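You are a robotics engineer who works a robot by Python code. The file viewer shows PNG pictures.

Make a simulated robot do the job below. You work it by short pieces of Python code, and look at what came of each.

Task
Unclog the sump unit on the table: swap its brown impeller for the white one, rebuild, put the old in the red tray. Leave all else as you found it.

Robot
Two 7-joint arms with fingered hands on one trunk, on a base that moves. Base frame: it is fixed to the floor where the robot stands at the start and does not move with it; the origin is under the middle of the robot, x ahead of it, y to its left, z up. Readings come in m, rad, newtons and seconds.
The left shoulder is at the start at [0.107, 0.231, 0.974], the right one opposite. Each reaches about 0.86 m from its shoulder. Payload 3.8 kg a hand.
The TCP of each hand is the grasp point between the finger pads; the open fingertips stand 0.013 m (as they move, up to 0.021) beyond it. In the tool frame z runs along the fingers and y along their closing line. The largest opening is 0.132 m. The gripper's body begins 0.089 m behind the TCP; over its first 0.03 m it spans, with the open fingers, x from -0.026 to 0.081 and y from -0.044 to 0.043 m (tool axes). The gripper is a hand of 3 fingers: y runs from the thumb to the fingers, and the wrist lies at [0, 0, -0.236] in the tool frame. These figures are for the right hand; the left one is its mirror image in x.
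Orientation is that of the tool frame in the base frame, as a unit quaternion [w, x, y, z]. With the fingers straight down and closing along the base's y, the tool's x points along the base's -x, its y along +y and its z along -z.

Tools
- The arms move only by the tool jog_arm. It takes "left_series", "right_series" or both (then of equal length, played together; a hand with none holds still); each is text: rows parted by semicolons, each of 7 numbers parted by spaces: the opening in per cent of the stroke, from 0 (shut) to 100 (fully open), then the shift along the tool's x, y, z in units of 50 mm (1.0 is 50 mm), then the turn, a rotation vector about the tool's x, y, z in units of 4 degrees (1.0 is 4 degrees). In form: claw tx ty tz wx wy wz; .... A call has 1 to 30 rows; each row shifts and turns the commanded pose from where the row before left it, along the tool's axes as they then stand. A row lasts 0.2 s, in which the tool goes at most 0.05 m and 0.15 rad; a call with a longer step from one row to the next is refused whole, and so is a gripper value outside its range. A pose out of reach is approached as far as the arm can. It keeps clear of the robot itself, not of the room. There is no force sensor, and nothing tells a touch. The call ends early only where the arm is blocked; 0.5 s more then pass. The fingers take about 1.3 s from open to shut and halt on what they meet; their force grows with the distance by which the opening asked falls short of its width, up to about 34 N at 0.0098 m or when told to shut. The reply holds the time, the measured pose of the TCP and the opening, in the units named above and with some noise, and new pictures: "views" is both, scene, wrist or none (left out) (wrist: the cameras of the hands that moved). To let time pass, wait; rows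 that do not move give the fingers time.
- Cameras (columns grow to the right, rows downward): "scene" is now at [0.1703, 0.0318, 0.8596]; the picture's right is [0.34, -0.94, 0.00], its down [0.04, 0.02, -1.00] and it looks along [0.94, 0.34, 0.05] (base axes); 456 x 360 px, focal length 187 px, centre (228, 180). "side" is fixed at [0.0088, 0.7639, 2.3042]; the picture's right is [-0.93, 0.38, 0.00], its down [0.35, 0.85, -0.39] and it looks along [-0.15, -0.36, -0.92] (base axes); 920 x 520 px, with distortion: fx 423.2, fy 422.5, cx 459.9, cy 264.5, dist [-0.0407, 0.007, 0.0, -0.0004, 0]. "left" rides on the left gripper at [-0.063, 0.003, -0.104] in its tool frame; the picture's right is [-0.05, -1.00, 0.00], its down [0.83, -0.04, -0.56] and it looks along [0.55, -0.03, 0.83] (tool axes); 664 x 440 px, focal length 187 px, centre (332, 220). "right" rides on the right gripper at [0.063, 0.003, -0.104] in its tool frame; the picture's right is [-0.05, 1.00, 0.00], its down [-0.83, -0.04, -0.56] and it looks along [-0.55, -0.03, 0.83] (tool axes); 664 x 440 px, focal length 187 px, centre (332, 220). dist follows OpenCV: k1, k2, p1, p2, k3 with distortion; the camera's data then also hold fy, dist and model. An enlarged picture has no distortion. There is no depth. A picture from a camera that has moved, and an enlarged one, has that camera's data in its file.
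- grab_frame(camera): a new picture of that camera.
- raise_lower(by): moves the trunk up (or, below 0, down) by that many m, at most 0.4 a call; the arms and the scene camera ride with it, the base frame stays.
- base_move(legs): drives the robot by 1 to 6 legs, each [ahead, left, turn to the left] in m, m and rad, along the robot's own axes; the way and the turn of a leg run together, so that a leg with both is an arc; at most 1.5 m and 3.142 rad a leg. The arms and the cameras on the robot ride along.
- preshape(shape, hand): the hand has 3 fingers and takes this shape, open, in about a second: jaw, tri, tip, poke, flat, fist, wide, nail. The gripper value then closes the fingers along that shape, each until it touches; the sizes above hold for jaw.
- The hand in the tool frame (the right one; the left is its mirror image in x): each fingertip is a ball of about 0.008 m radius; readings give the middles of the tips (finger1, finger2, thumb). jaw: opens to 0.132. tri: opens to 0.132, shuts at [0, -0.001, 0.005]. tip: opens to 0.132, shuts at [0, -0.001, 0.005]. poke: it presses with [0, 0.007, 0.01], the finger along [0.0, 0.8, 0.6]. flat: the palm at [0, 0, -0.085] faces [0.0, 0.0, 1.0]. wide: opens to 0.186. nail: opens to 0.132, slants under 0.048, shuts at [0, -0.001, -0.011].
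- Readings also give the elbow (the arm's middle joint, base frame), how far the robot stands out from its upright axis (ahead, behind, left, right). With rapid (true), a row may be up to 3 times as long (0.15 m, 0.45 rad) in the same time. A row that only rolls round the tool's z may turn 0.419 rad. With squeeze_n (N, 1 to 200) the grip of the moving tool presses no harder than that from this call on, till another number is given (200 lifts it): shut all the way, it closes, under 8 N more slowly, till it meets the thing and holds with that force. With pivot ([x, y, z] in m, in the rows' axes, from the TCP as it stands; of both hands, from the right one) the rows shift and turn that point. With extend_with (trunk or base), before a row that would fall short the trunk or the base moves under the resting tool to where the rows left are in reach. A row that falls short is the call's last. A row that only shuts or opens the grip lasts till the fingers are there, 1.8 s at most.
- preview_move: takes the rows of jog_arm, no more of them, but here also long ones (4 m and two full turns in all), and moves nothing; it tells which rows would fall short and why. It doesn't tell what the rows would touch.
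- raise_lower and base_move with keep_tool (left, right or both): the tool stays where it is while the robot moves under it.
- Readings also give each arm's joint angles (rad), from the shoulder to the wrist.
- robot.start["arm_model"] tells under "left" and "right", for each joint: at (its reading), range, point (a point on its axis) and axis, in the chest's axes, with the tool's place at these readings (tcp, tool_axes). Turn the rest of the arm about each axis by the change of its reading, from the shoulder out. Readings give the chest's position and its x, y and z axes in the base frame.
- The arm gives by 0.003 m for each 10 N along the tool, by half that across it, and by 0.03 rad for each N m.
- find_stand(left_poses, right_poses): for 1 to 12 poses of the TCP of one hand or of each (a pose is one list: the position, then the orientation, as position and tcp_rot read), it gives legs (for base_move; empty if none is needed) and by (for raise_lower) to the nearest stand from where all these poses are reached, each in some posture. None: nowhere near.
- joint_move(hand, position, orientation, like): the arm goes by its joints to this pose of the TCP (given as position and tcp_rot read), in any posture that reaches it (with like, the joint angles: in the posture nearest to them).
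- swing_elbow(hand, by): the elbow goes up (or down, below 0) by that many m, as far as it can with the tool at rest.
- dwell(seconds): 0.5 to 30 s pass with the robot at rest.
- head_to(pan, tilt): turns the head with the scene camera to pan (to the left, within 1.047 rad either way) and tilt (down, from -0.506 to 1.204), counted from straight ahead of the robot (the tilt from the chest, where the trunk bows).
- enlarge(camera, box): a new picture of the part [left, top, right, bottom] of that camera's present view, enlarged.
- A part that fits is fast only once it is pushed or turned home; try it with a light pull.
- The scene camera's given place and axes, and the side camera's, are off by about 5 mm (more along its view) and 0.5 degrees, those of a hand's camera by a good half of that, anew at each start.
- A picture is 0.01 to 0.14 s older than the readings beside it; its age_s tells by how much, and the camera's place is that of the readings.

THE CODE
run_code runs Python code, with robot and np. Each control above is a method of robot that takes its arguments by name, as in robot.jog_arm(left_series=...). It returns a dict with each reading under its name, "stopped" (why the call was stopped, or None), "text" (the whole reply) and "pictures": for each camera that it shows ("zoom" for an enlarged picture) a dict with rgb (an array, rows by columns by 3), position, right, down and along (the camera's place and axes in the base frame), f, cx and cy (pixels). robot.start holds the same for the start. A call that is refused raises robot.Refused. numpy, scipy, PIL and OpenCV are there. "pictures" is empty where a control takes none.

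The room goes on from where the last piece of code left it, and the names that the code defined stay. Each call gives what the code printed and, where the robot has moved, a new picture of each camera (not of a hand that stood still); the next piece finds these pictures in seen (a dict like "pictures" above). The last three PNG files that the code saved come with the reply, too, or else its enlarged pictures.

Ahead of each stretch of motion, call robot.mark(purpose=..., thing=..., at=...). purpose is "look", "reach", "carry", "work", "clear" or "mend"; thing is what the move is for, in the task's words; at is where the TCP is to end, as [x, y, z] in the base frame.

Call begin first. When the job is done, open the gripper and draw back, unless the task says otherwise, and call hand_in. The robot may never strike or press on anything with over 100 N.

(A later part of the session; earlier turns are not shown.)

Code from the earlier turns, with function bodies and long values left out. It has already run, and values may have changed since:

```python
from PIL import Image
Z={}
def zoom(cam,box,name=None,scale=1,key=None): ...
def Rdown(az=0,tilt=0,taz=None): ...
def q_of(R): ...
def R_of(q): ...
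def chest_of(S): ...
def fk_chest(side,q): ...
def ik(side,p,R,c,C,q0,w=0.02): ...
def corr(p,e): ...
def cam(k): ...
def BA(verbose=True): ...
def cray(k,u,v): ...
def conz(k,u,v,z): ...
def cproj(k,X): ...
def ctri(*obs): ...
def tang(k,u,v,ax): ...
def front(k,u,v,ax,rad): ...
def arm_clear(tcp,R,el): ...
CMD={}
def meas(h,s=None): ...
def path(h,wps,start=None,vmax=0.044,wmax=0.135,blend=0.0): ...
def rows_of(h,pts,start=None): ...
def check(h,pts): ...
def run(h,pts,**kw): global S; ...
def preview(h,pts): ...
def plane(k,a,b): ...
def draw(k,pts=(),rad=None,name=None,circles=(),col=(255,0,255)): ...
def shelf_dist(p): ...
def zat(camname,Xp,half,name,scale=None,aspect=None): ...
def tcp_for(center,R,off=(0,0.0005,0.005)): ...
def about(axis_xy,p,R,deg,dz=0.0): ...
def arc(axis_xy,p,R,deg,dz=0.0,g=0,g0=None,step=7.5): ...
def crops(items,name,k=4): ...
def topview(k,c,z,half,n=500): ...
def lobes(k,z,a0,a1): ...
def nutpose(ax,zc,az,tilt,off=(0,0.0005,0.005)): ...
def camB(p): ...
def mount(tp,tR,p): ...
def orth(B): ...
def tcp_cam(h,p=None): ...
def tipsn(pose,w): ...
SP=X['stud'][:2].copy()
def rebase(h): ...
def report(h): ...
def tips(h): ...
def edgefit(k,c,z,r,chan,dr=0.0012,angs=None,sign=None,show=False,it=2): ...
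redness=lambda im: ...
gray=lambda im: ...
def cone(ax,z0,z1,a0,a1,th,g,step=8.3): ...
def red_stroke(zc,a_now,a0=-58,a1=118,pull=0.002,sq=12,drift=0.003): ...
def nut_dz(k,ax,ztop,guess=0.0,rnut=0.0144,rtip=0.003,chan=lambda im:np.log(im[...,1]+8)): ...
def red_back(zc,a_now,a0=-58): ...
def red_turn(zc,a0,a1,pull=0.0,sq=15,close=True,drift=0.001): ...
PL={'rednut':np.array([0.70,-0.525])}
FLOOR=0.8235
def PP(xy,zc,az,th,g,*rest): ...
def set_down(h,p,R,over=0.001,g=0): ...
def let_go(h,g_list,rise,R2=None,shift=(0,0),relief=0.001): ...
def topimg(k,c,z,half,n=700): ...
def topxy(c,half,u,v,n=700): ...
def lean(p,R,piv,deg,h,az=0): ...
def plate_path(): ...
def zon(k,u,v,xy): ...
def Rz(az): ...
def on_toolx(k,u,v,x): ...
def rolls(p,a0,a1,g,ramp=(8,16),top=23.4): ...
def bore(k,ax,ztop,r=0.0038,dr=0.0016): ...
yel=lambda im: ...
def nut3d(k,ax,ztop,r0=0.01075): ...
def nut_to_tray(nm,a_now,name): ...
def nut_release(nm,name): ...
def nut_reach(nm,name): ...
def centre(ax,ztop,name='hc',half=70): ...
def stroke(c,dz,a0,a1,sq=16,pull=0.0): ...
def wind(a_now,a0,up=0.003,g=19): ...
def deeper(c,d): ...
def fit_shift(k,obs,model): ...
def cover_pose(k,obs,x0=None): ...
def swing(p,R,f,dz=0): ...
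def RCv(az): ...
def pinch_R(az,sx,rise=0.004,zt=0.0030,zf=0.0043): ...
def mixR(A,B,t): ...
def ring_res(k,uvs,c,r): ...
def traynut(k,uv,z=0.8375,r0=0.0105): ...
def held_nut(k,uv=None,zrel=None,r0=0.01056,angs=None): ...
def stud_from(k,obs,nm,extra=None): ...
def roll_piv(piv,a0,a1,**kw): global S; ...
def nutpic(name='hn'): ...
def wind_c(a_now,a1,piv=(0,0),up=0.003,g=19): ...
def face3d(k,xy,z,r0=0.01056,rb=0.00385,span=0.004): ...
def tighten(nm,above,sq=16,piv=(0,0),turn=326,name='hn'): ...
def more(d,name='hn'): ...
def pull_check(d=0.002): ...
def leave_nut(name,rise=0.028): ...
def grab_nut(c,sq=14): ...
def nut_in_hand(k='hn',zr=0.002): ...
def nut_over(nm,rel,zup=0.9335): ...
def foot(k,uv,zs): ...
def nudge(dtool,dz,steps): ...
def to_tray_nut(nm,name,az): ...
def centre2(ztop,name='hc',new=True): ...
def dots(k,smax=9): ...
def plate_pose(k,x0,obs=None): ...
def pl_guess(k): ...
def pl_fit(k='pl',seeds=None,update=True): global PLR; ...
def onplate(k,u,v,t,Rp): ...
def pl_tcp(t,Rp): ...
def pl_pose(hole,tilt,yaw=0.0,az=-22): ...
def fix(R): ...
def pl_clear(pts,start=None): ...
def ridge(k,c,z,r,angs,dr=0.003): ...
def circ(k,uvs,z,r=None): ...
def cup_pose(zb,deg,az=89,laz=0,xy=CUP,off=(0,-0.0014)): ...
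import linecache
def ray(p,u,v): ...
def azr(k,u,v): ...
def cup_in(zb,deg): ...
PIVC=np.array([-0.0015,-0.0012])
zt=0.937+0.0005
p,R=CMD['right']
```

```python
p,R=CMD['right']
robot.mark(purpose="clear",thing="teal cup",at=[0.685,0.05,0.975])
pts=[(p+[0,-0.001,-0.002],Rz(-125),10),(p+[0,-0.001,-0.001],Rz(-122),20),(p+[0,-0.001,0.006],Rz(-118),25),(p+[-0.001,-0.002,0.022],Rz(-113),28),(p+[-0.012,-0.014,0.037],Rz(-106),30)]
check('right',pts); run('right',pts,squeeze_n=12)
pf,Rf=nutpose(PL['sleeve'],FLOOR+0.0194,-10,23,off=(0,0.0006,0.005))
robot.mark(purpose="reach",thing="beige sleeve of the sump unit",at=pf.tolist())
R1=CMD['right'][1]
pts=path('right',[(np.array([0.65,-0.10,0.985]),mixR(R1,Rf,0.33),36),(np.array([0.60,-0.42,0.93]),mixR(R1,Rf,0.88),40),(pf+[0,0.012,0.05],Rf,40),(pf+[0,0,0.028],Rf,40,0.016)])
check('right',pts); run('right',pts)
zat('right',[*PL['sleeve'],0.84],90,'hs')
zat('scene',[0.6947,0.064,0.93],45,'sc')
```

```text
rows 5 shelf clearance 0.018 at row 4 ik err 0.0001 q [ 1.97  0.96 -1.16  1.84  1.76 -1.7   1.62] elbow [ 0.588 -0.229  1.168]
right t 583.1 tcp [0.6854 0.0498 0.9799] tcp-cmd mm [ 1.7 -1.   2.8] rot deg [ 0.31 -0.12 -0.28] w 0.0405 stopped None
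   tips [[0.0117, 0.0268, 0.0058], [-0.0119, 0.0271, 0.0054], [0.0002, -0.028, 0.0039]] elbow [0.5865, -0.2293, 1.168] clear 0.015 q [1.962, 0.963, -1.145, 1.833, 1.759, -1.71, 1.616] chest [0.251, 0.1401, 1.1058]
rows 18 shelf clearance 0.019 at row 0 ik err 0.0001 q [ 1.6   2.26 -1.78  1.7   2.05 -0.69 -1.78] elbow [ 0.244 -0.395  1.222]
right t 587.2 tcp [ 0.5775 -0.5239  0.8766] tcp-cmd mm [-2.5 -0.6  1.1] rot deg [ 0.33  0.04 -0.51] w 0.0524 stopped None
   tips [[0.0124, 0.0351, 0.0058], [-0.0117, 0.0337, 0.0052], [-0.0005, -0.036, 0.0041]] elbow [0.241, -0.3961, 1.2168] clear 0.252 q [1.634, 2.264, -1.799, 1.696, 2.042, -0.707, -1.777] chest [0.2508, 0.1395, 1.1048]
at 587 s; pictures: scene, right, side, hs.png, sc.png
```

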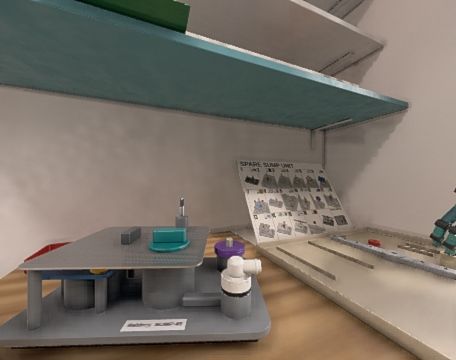

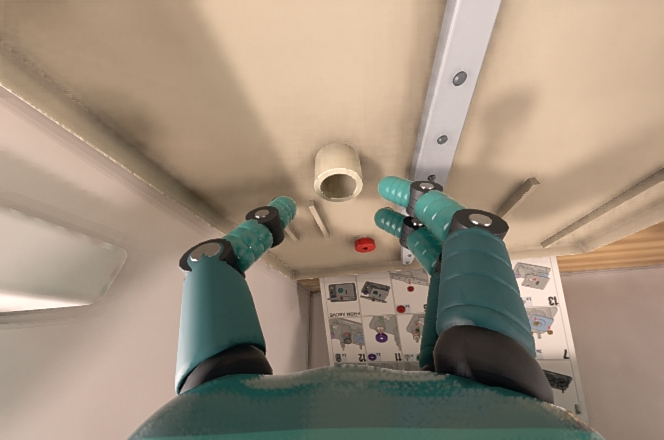

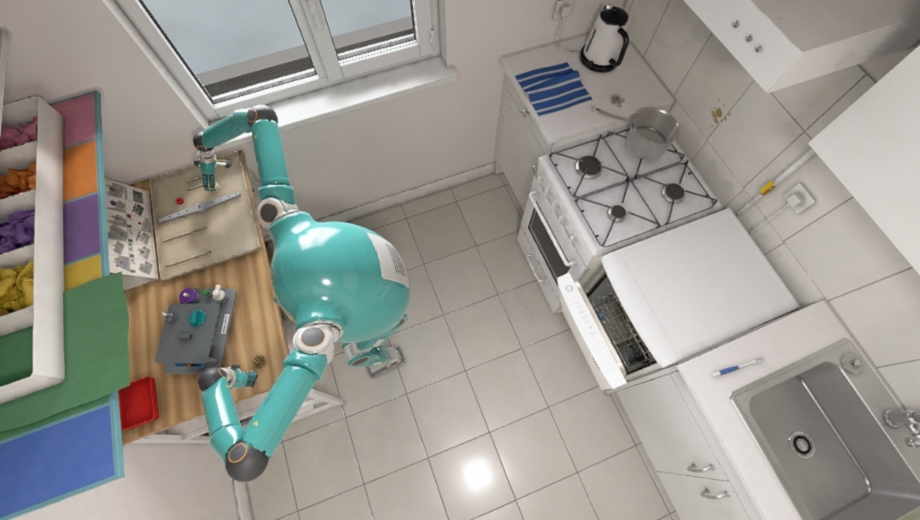

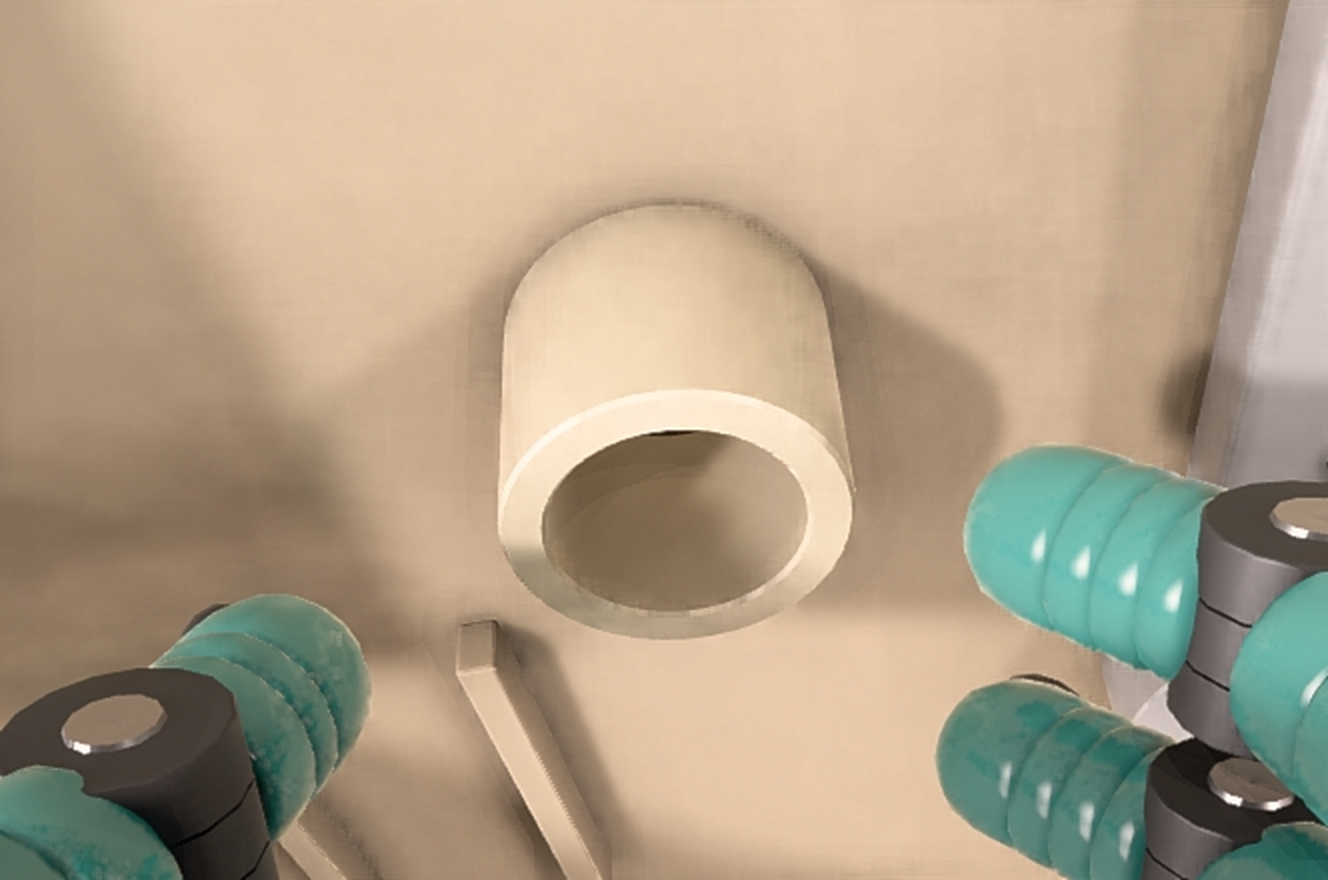

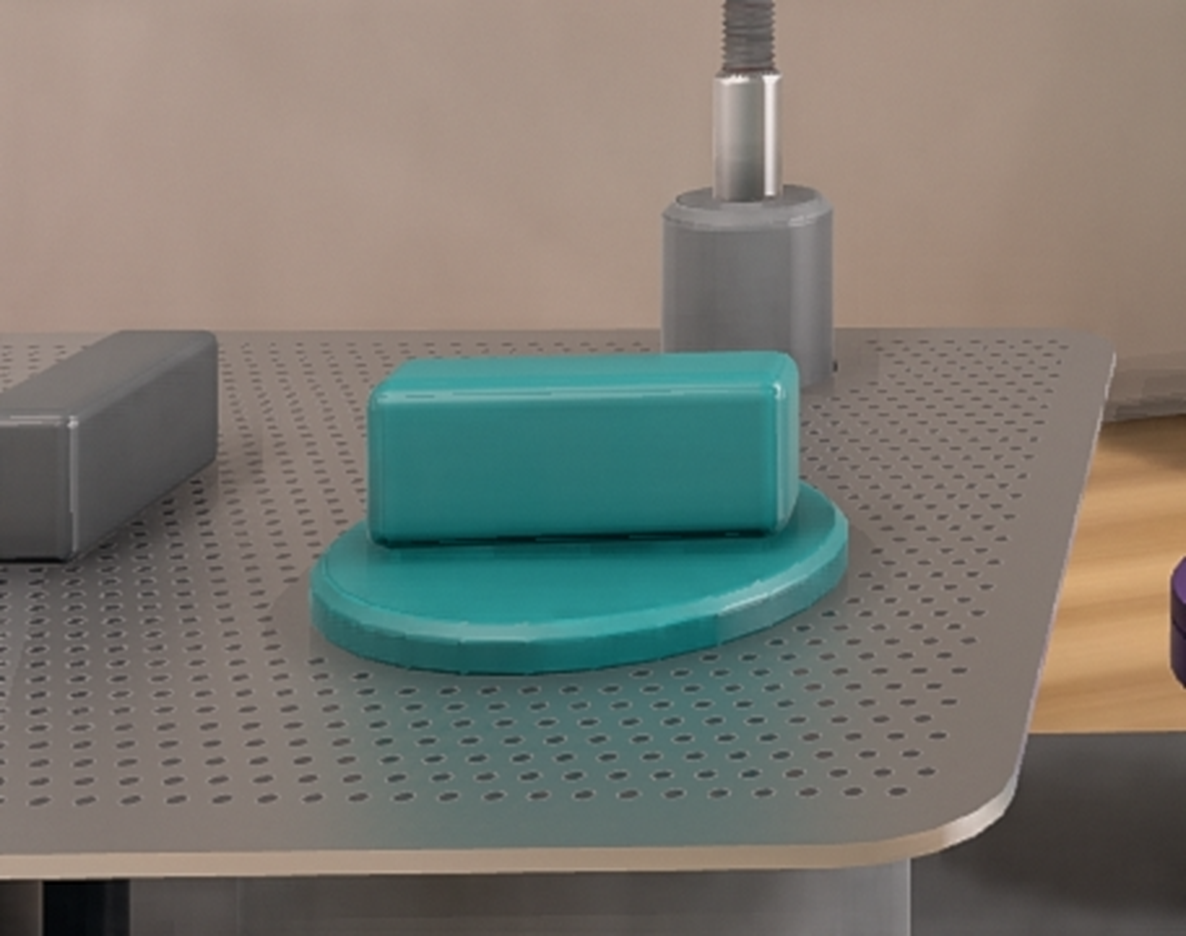

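```python
Z['cup_done']=Z['sc']
c_,r_,e_=circ('hs',[(543,528),(575,463),(680,430),(770,455),(807,512),(775,578),(680,611),(585,590)],FLOOR+0.0276); print(c_,r_,e_)
c2_,r2_,e2_=circ('hs',[(505,325),(545,250),(610,212),(680,203),(750,218),(805,262)],FLOOR); print(c2_,r2_,e2_)
pt,Rt=tcp_cam('right',Z['hs'] if False else None); print(pt, pf+[0,0,0.028])
```

```text
[ 0.5837 -0.5226  0.8511] 0.013425921066211615 0.00020034504608938165
[ 0.5835 -0.5224  0.8235] 0.018193356507341524 8.002164716943219e-05
[ 0.5775 -0.5239  0.8766] [ 0.5801 -0.5233  0.8755]
at 587 s; pictures: none, as the robot has not moved
```

```python
p,R=CMD['right']; d_=np.array([0.003,0.0009,0])
pg=p+d_+[0,0,-0.029]
run('right',[(p+d_+[0,0,-0.010],R,40),(p+d_+[0,0,-0.022],R,39),(pg,R,37),(pg,R,0)],squeeze_n=12); print(tips('right'))
zat('right',[0.5836,-0.5225,FLOOR+0.027],100,'hs')
```

```text
right t 589.5 tcp [ 0.5804 -0.5218  0.8471] tcp-cmd mm [-2.6  0.6  0.6] rot deg [ 0.4   0.1  -0.57] w 0.0281 stopped None
   tips [[0.0119, 0.0228, 0.0049], [-0.0109, 0.0212, 0.0049], [0.0001, -0.0226, 0.0036]] elbow [0.2586, -0.401, 1.2133] clear 0.266 q [1.618, 2.213, -1.864, 1.689, 2.051, -0.616, -1.777] chest [0.2508, 0.1395, 1.1048]
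[[ 0.5757 -0.4976  0.8382]
 [ 0.5961 -0.5031  0.847 ]
 [ 0.5776 -0.5442  0.8436]]
at 590 s; pictures: scene, right, side, hs.png
```

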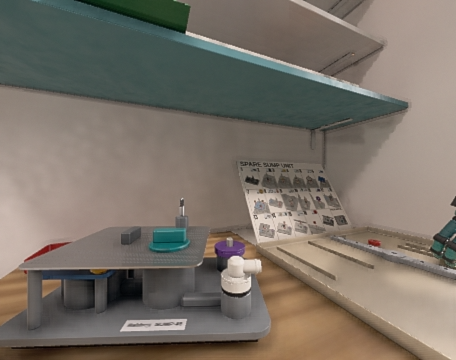

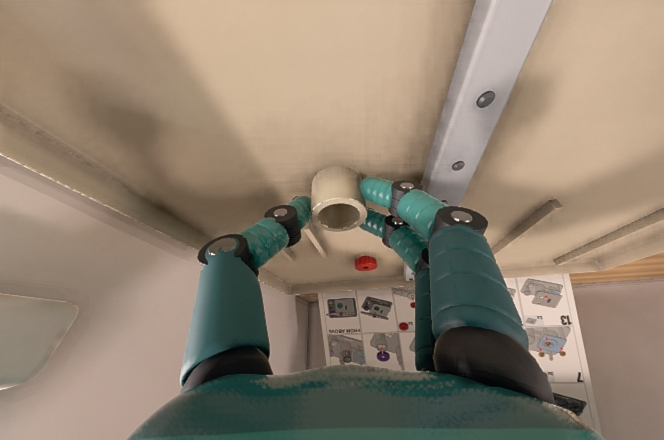

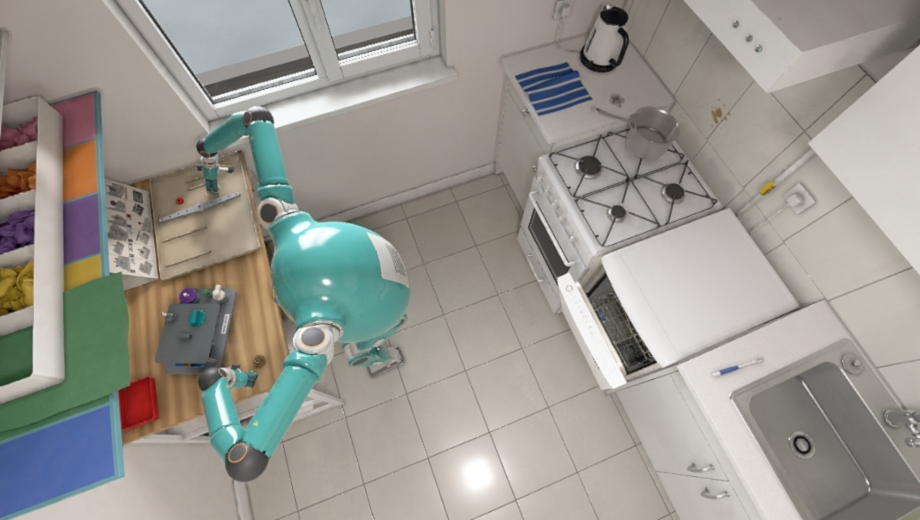

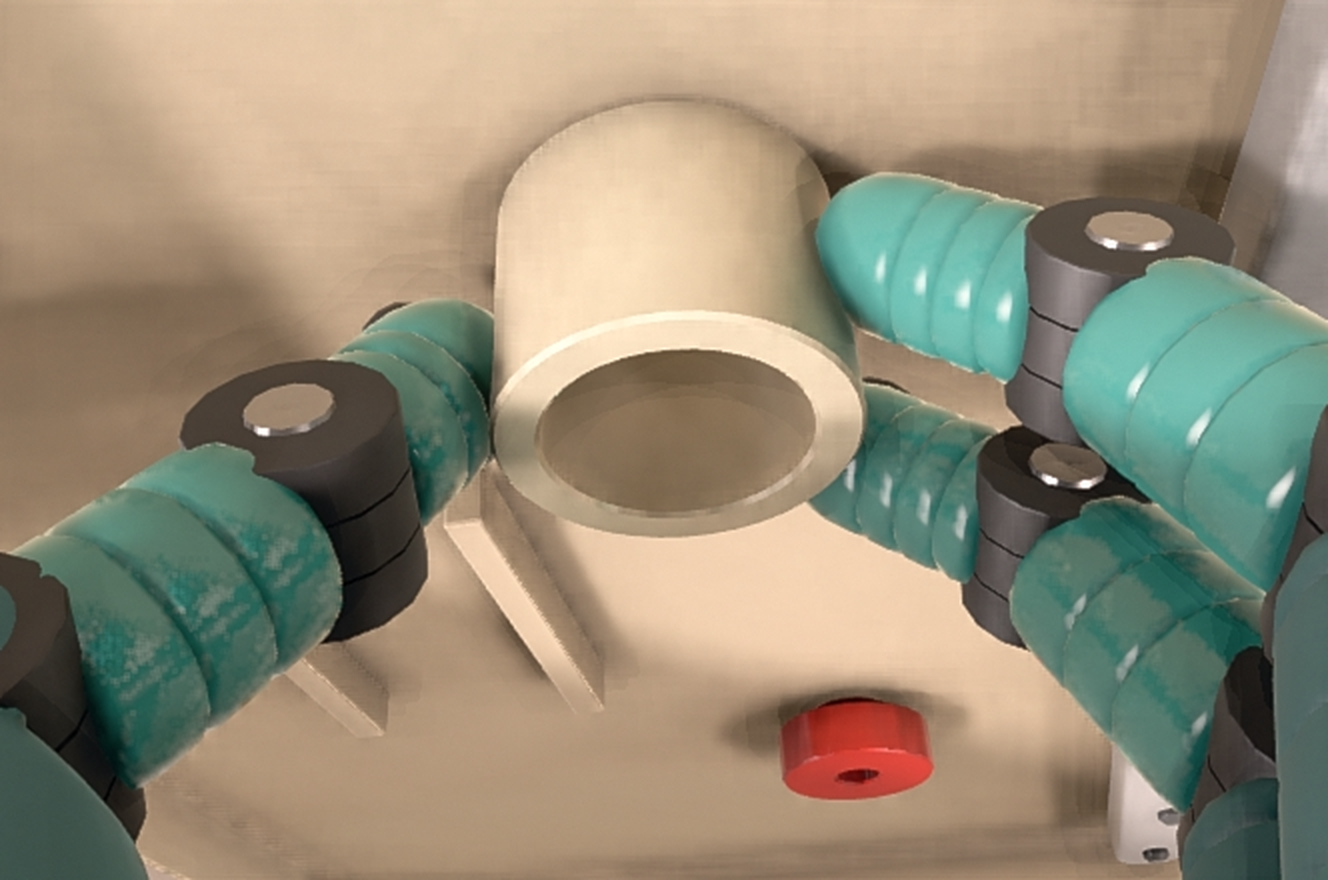

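```python
ct,r_,e_=circ('hs',[(537,432),(570,378),(680,350),(780,376),(816,424),(785,485),(680,517),(575,490)],FLOOR+0.0276,0.0134); print(ct,r_,e_)
cb,r2_,e2_=circ('hs',[(500,205),(535,148),(600,112),(675,100),(745,113),(805,155)],FLOOR); print(cb,r2_,e2_)
pt,Rt=tcp_cam('right')
SLB=Rt.T@(np.r_[ct[:2],FLOOR]-pt); print('bottom in tool',SLB)
def sl_pose(zb,az=15,tilt=23,xy=SP): R=Rdown(az,tilt); return np.r_[xy[:2],zb]-R@SLB,R
p,R=CMD['right']; pe,Re=sl_pose(0.9865)
robot.mark(purpose="carry",thing="beige sleeve of the sump unit",at=sl_pose(0.9185)[0].tolist())
pts=path('right',[(p+[0,0,0.008],R,0,0.008),(p+[0,0.002,0.035],R,0,0.027),(np.array([0.61,-0.40,0.93]),Rdown(-5,23),0),(np.array([0.70,-0.11,1.0]),Rdown(9,23),0),(pe+[-0.018,-0.02,0.002],Re,0),(pe,Re,0,0.014),(sl_pose(0.976)[0],Re,0,0.011),(sl_pose(0.950)[0],Re,0,0.013)])
cl=check('right',pts)
if cl>0.008:
    run('right',pts); zat('right',[*SP[:2],0.965],100,'hs'); zat('scene',[*SP[:2],0.955],35,'sc')
```

```text
[ 0.5785 -0.52    0.8543] 0.014059158295905424 0.0006348827609482972
[ 0.5824 -0.521   0.8235] 0.01783844860536556 7.28700356095284e-05
bottom in tool [0.0112 0.0012 0.0209]
rows 24 shelf clearance 0.009 at row 20 ik err 0.0002 q [ 1.89  1.08 -1.14  1.89  1.39 -1.46 -0.57] elbow [ 0.57  -0.265  1.154]
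right t 594.8 tcp [0.7766 0.0298 0.9751] tcp-cmd mm [-0.1 -1.1  1.4] rot deg [ 0.48 -0.08 -0.49] w 0.0281 stopped None
   tips [[0.0118, 0.0223, 0.0048], [-0.0109, 0.0212, 0.0049], [0.0001, -0.0226, 0.0036]] elbow [0.5676, -0.2653, 1.1617] clear 0.040 q [1.929, 1.098, -1.196, 1.901, 1.415, -1.424, -0.557] chest [0.2521, 0.14, 1.1036]
at 595 s; pictures: scene, right, side, hs.png, sc.png
```

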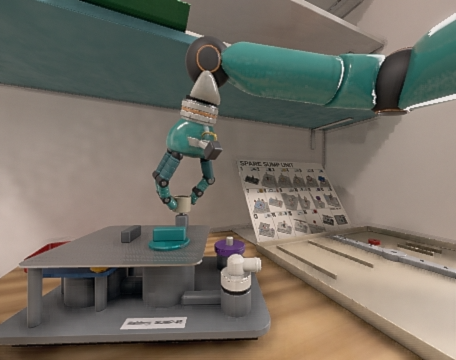

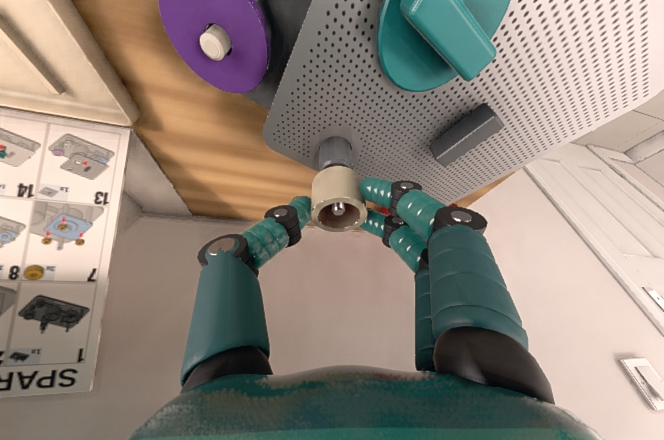

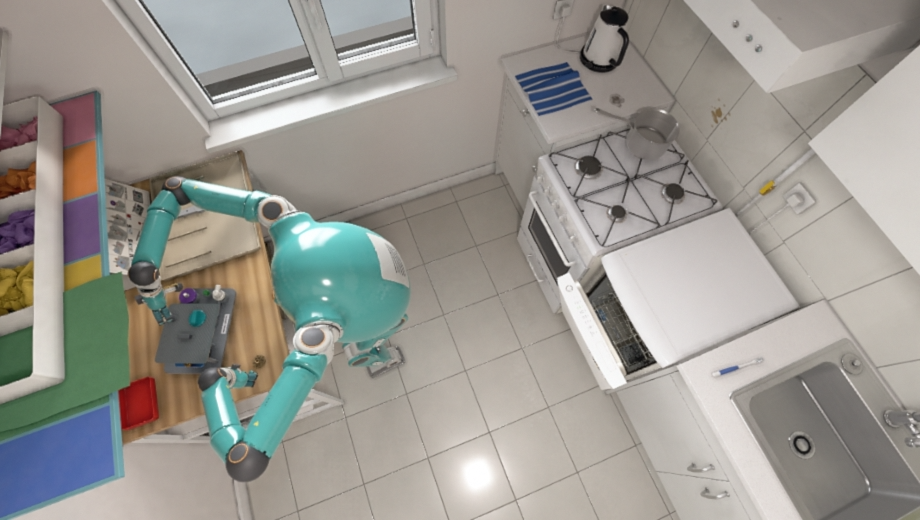

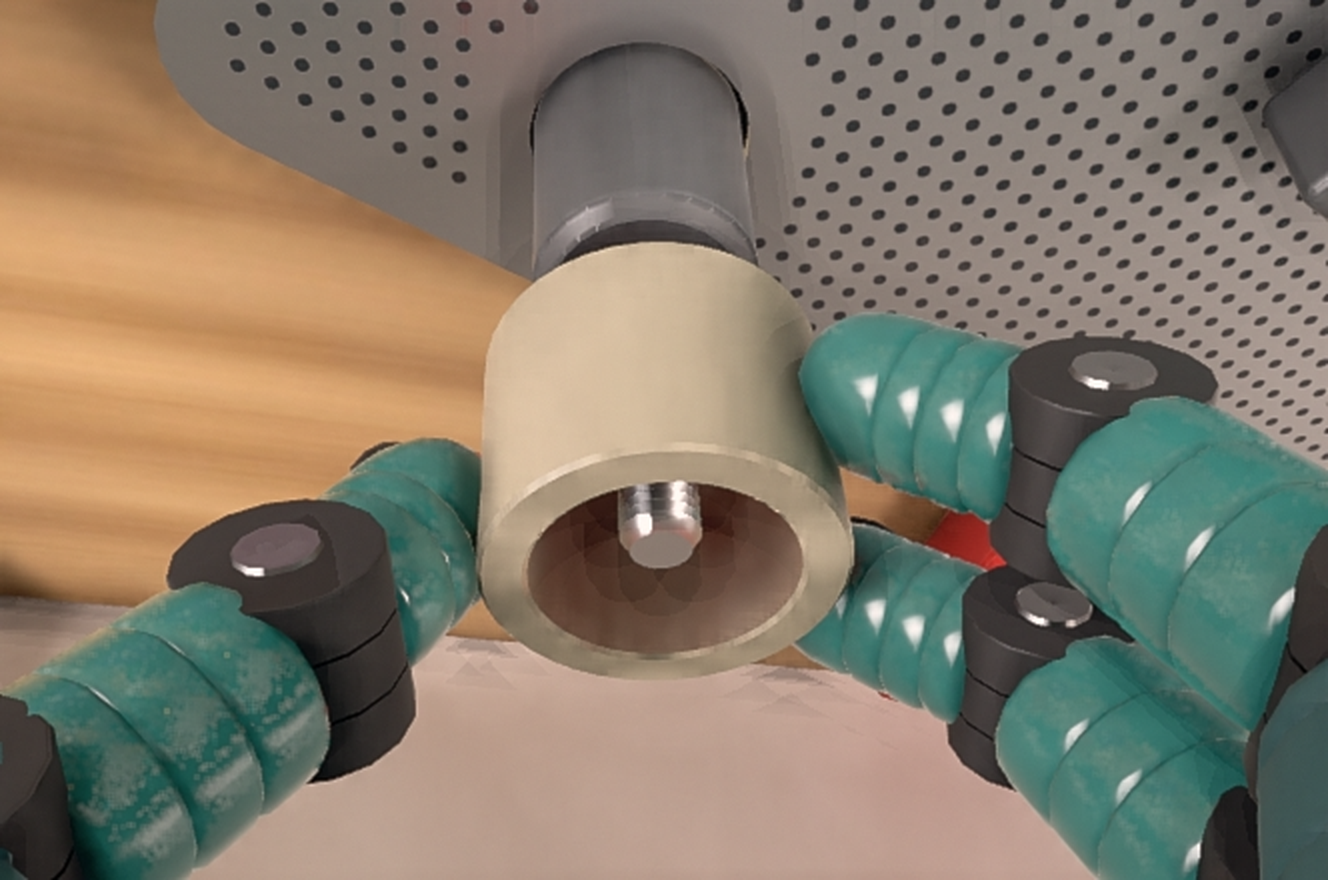

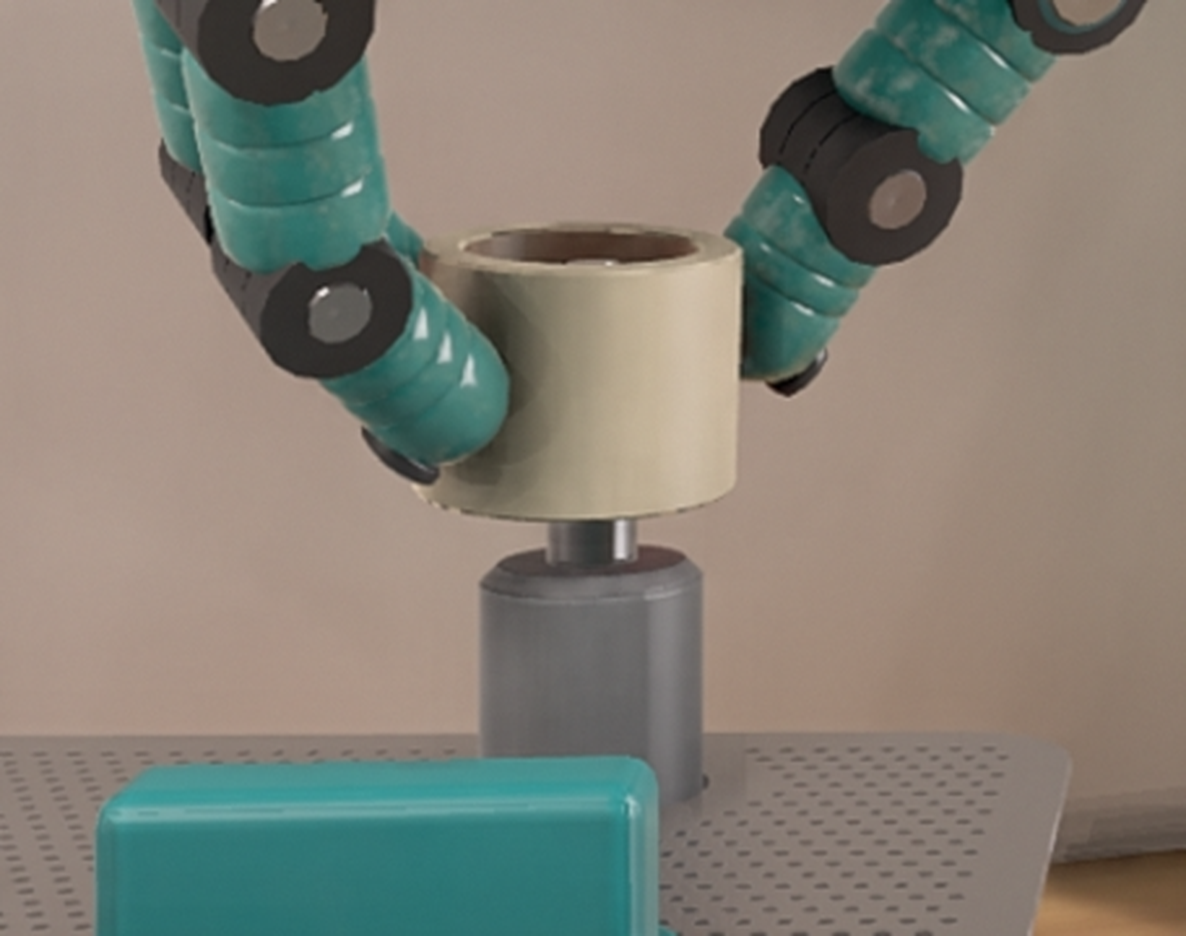

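```python
zb=zon('sc',737,483,SP[:2])[2]; zp=zon('sc',703,576,SP[:2])[2]; print('sleeve bottom',zb,'post chamfer foot',zp)
dzs=zb-zp
A_=circ('hs',[(487,355),(520,292),(580,256),(660,242),(730,255),(785,293)],0.9415+dzs); print('sleeve bottom',A_)
B_=circ('hs',[(537,250),(560,215),(600,196),(645,190),(695,198),(735,222)],0.9415); print('post',B_)
C_=circ('hs',[(527,568),(555,513),(610,488),(668,481),(730,492),(785,522),(803,562),(775,618),(668,653),(560,620)],0.9415+dzs+0.0276); print('sleeve top',C_)
print('stud tip',conz('hs',661,549,0.978))
```

```text
sleeve bottom 0.9525750865831302 post chamfer foot 0.9419662859012289
sleeve bottom (array([0.7774, 0.0311, 0.9521]), np.float64(0.01734062837746734), np.float64(6.83665155719014e-05))
post (array([0.7749, 0.0303, 0.9415]), np.float64(0.012518828741638446), np.float64(0.00028680814987398773))
sleeve top (array([0.7766, 0.0314, 0.9797]), np.float64(0.013952833049204201), np.float64(0.0011186199668131412))
stud tip [0.7749 0.0307 0.978 ]
at 595 s; pictures: none, as the robot has not moved
```

```python
p,R=CMD['right']; d_=np.array([-0.0030,-0.0009,0])
run('right',[(p+d_+[0,0,-dz],R,0) for dz in (0.003,0.007,0.012,0.019,0.026,0.031)])
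zat('right',[*SP[:2],0.945],100,'hs'); zat('scene',[*SP[:2],0.945],35,'sc')
```

```text
right t 596.3 tcp [0.7735 0.0293 0.9442] tcp-cmd mm [-0.2 -0.7  1.6] rot deg [ 0.27 -0.09 -0.44] w 0.0273 stopped None
   tips [[0.0116, 0.0206, 0.0053], [-0.0125, 0.0182, 0.0054], [0.0002, -0.0205, 0.0036]] elbow [0.5658, -0.2721, 1.1471] clear 0.067 q [1.874, 1.094, -1.215, 1.932, 1.356, -1.384, -0.529] chest [0.2521, 0.14, 1.1036]
at 596 s; pictures: scene, right, side, hs.png, sc.png
```

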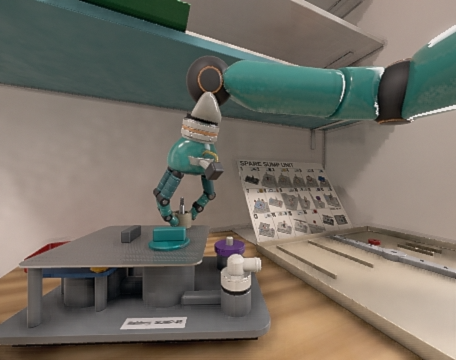

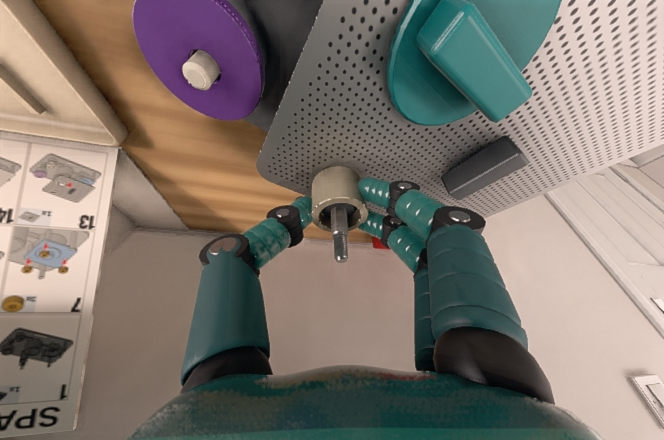

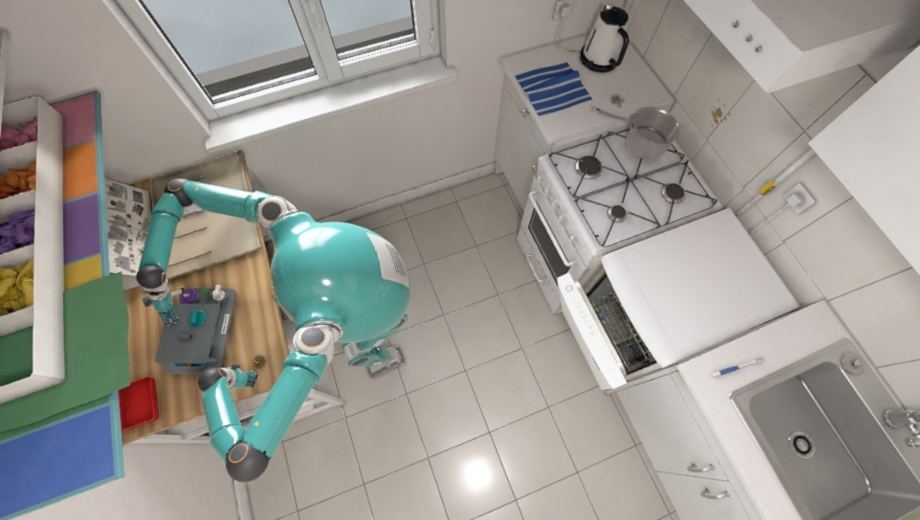

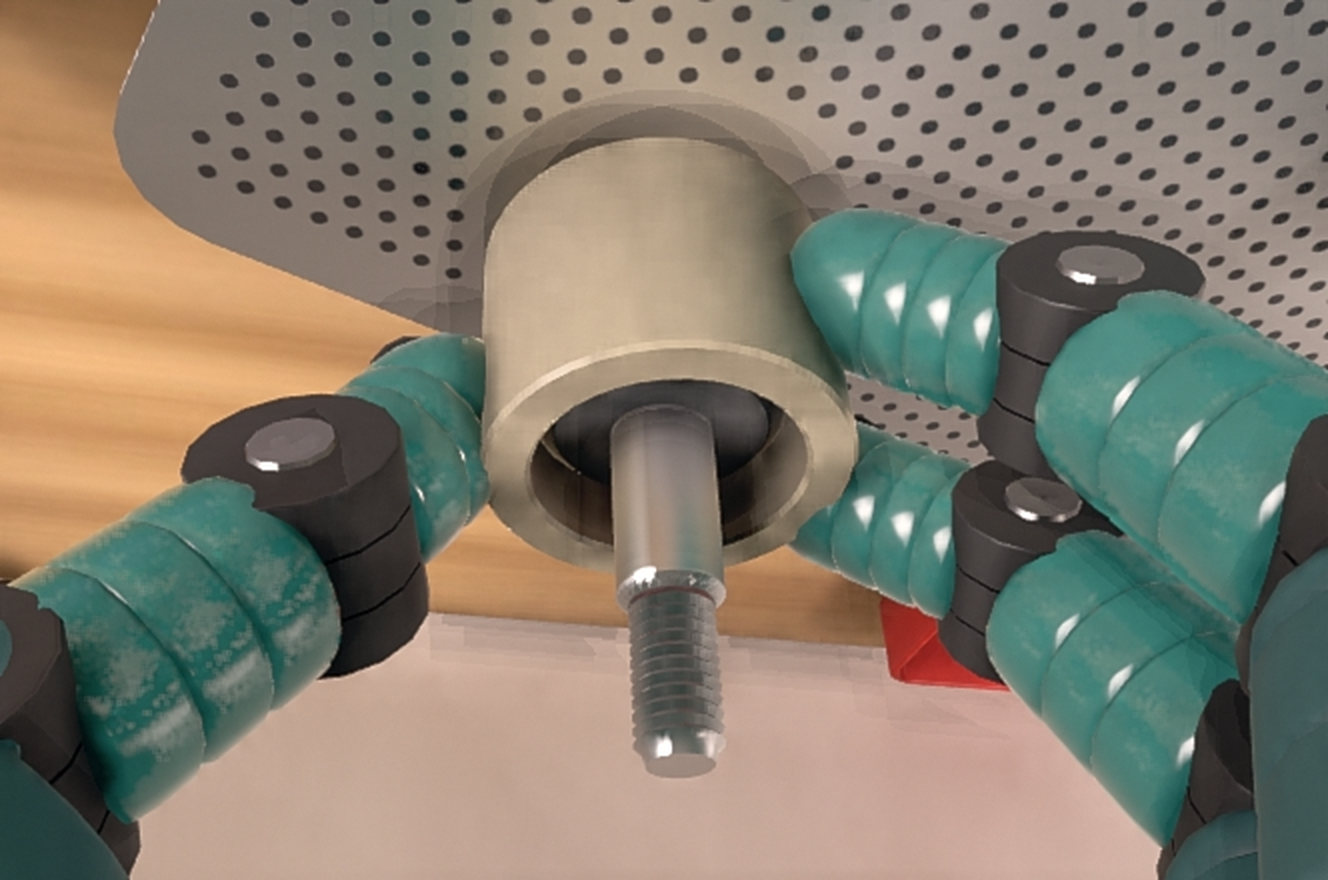

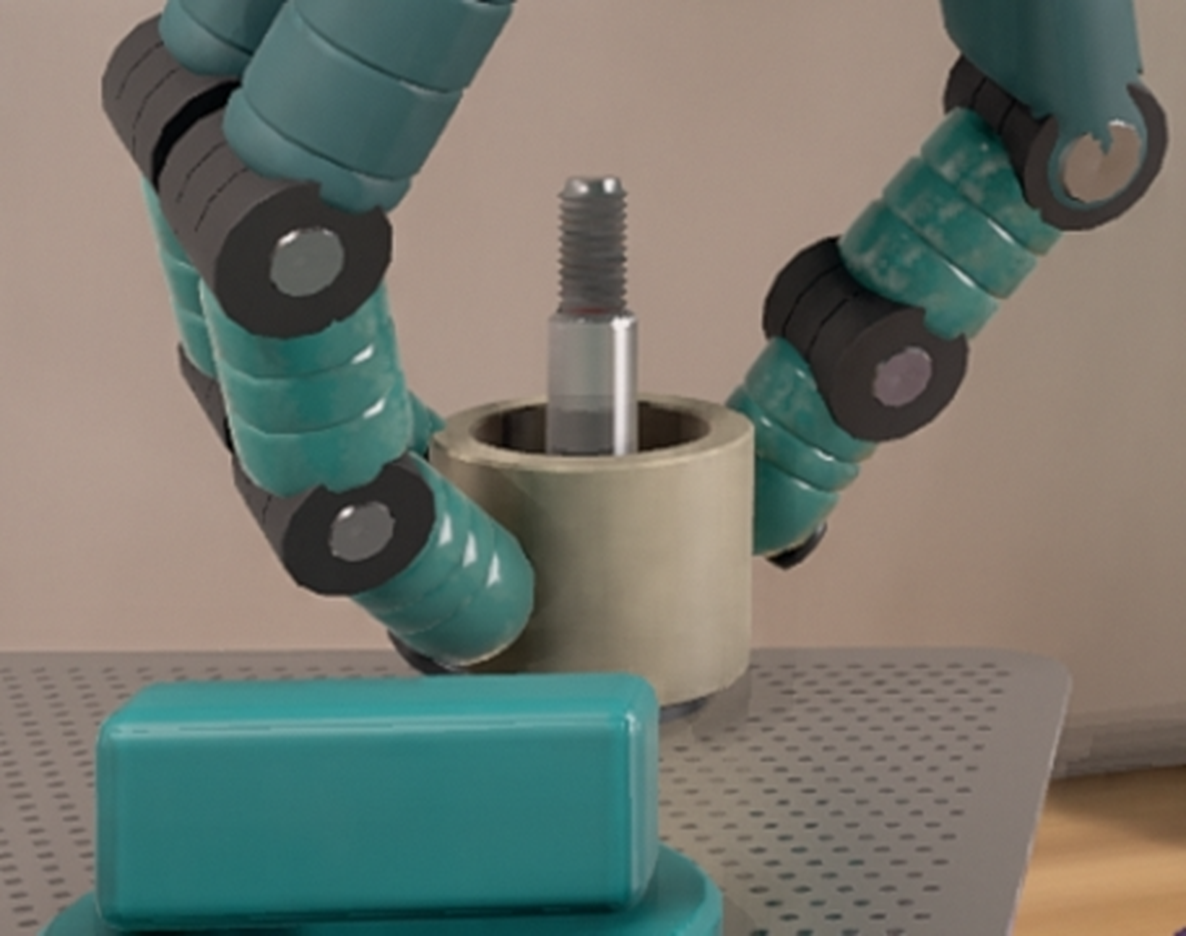

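```python
p,R=CMD['right']
run('right',[(p+[0,0,-dz],R,0) for dz in (0.0025,0.0045)])
zat('right',[*SP[:2],0.945],100,'hs'); zat('scene',[*SP[:2],0.945],35,'sc')
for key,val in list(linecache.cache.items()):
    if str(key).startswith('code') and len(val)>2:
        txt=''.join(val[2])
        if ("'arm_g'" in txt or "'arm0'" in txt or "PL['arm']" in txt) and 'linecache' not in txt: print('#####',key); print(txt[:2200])
```

```text
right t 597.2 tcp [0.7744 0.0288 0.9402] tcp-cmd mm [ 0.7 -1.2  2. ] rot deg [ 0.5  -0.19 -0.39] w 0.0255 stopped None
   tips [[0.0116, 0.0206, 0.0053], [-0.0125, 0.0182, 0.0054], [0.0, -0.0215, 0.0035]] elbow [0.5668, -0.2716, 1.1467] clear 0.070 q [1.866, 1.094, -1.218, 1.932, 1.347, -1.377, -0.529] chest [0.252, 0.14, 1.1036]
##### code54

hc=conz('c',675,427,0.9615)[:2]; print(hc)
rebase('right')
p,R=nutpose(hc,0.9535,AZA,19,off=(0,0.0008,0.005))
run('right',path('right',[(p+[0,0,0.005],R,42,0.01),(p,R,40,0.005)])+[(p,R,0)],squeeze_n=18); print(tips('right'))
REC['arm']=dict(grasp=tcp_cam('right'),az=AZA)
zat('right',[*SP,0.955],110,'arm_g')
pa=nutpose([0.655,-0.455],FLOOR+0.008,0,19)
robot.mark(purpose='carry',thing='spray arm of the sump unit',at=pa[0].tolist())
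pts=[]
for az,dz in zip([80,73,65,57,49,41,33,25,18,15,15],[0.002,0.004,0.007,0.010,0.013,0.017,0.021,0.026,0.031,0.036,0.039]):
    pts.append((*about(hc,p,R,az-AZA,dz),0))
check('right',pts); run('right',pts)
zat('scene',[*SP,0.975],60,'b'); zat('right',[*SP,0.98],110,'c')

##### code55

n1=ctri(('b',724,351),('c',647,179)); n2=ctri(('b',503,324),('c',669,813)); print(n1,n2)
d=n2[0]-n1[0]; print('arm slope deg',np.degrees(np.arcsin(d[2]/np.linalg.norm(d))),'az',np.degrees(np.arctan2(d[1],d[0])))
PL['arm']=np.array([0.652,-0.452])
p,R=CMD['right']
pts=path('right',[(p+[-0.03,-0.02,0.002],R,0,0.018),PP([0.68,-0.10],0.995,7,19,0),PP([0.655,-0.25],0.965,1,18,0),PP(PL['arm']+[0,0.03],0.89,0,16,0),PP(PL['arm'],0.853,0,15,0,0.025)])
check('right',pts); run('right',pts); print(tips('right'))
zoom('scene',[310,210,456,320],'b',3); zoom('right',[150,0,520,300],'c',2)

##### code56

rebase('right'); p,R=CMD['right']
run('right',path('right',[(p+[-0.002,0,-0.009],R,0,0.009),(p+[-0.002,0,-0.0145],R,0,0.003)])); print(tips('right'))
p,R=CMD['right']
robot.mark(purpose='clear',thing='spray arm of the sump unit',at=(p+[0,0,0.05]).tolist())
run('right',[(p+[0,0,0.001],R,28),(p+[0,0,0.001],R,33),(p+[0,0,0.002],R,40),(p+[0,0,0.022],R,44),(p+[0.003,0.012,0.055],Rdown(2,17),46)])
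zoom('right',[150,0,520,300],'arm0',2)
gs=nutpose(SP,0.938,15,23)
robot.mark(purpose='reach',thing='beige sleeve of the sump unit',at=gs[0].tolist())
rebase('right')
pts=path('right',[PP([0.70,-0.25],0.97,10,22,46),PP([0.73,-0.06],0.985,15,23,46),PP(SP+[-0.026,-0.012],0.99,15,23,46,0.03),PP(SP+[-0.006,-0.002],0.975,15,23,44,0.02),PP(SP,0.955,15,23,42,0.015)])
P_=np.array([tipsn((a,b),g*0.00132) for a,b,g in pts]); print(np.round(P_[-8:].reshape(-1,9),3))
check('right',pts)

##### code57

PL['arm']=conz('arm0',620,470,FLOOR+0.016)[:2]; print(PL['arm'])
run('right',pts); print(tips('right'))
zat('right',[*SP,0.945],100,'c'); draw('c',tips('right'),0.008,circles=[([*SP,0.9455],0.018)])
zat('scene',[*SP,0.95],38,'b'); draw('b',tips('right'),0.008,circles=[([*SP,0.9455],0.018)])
at 597 s; pictures: scene, right, side, hs.png, sc.png
```

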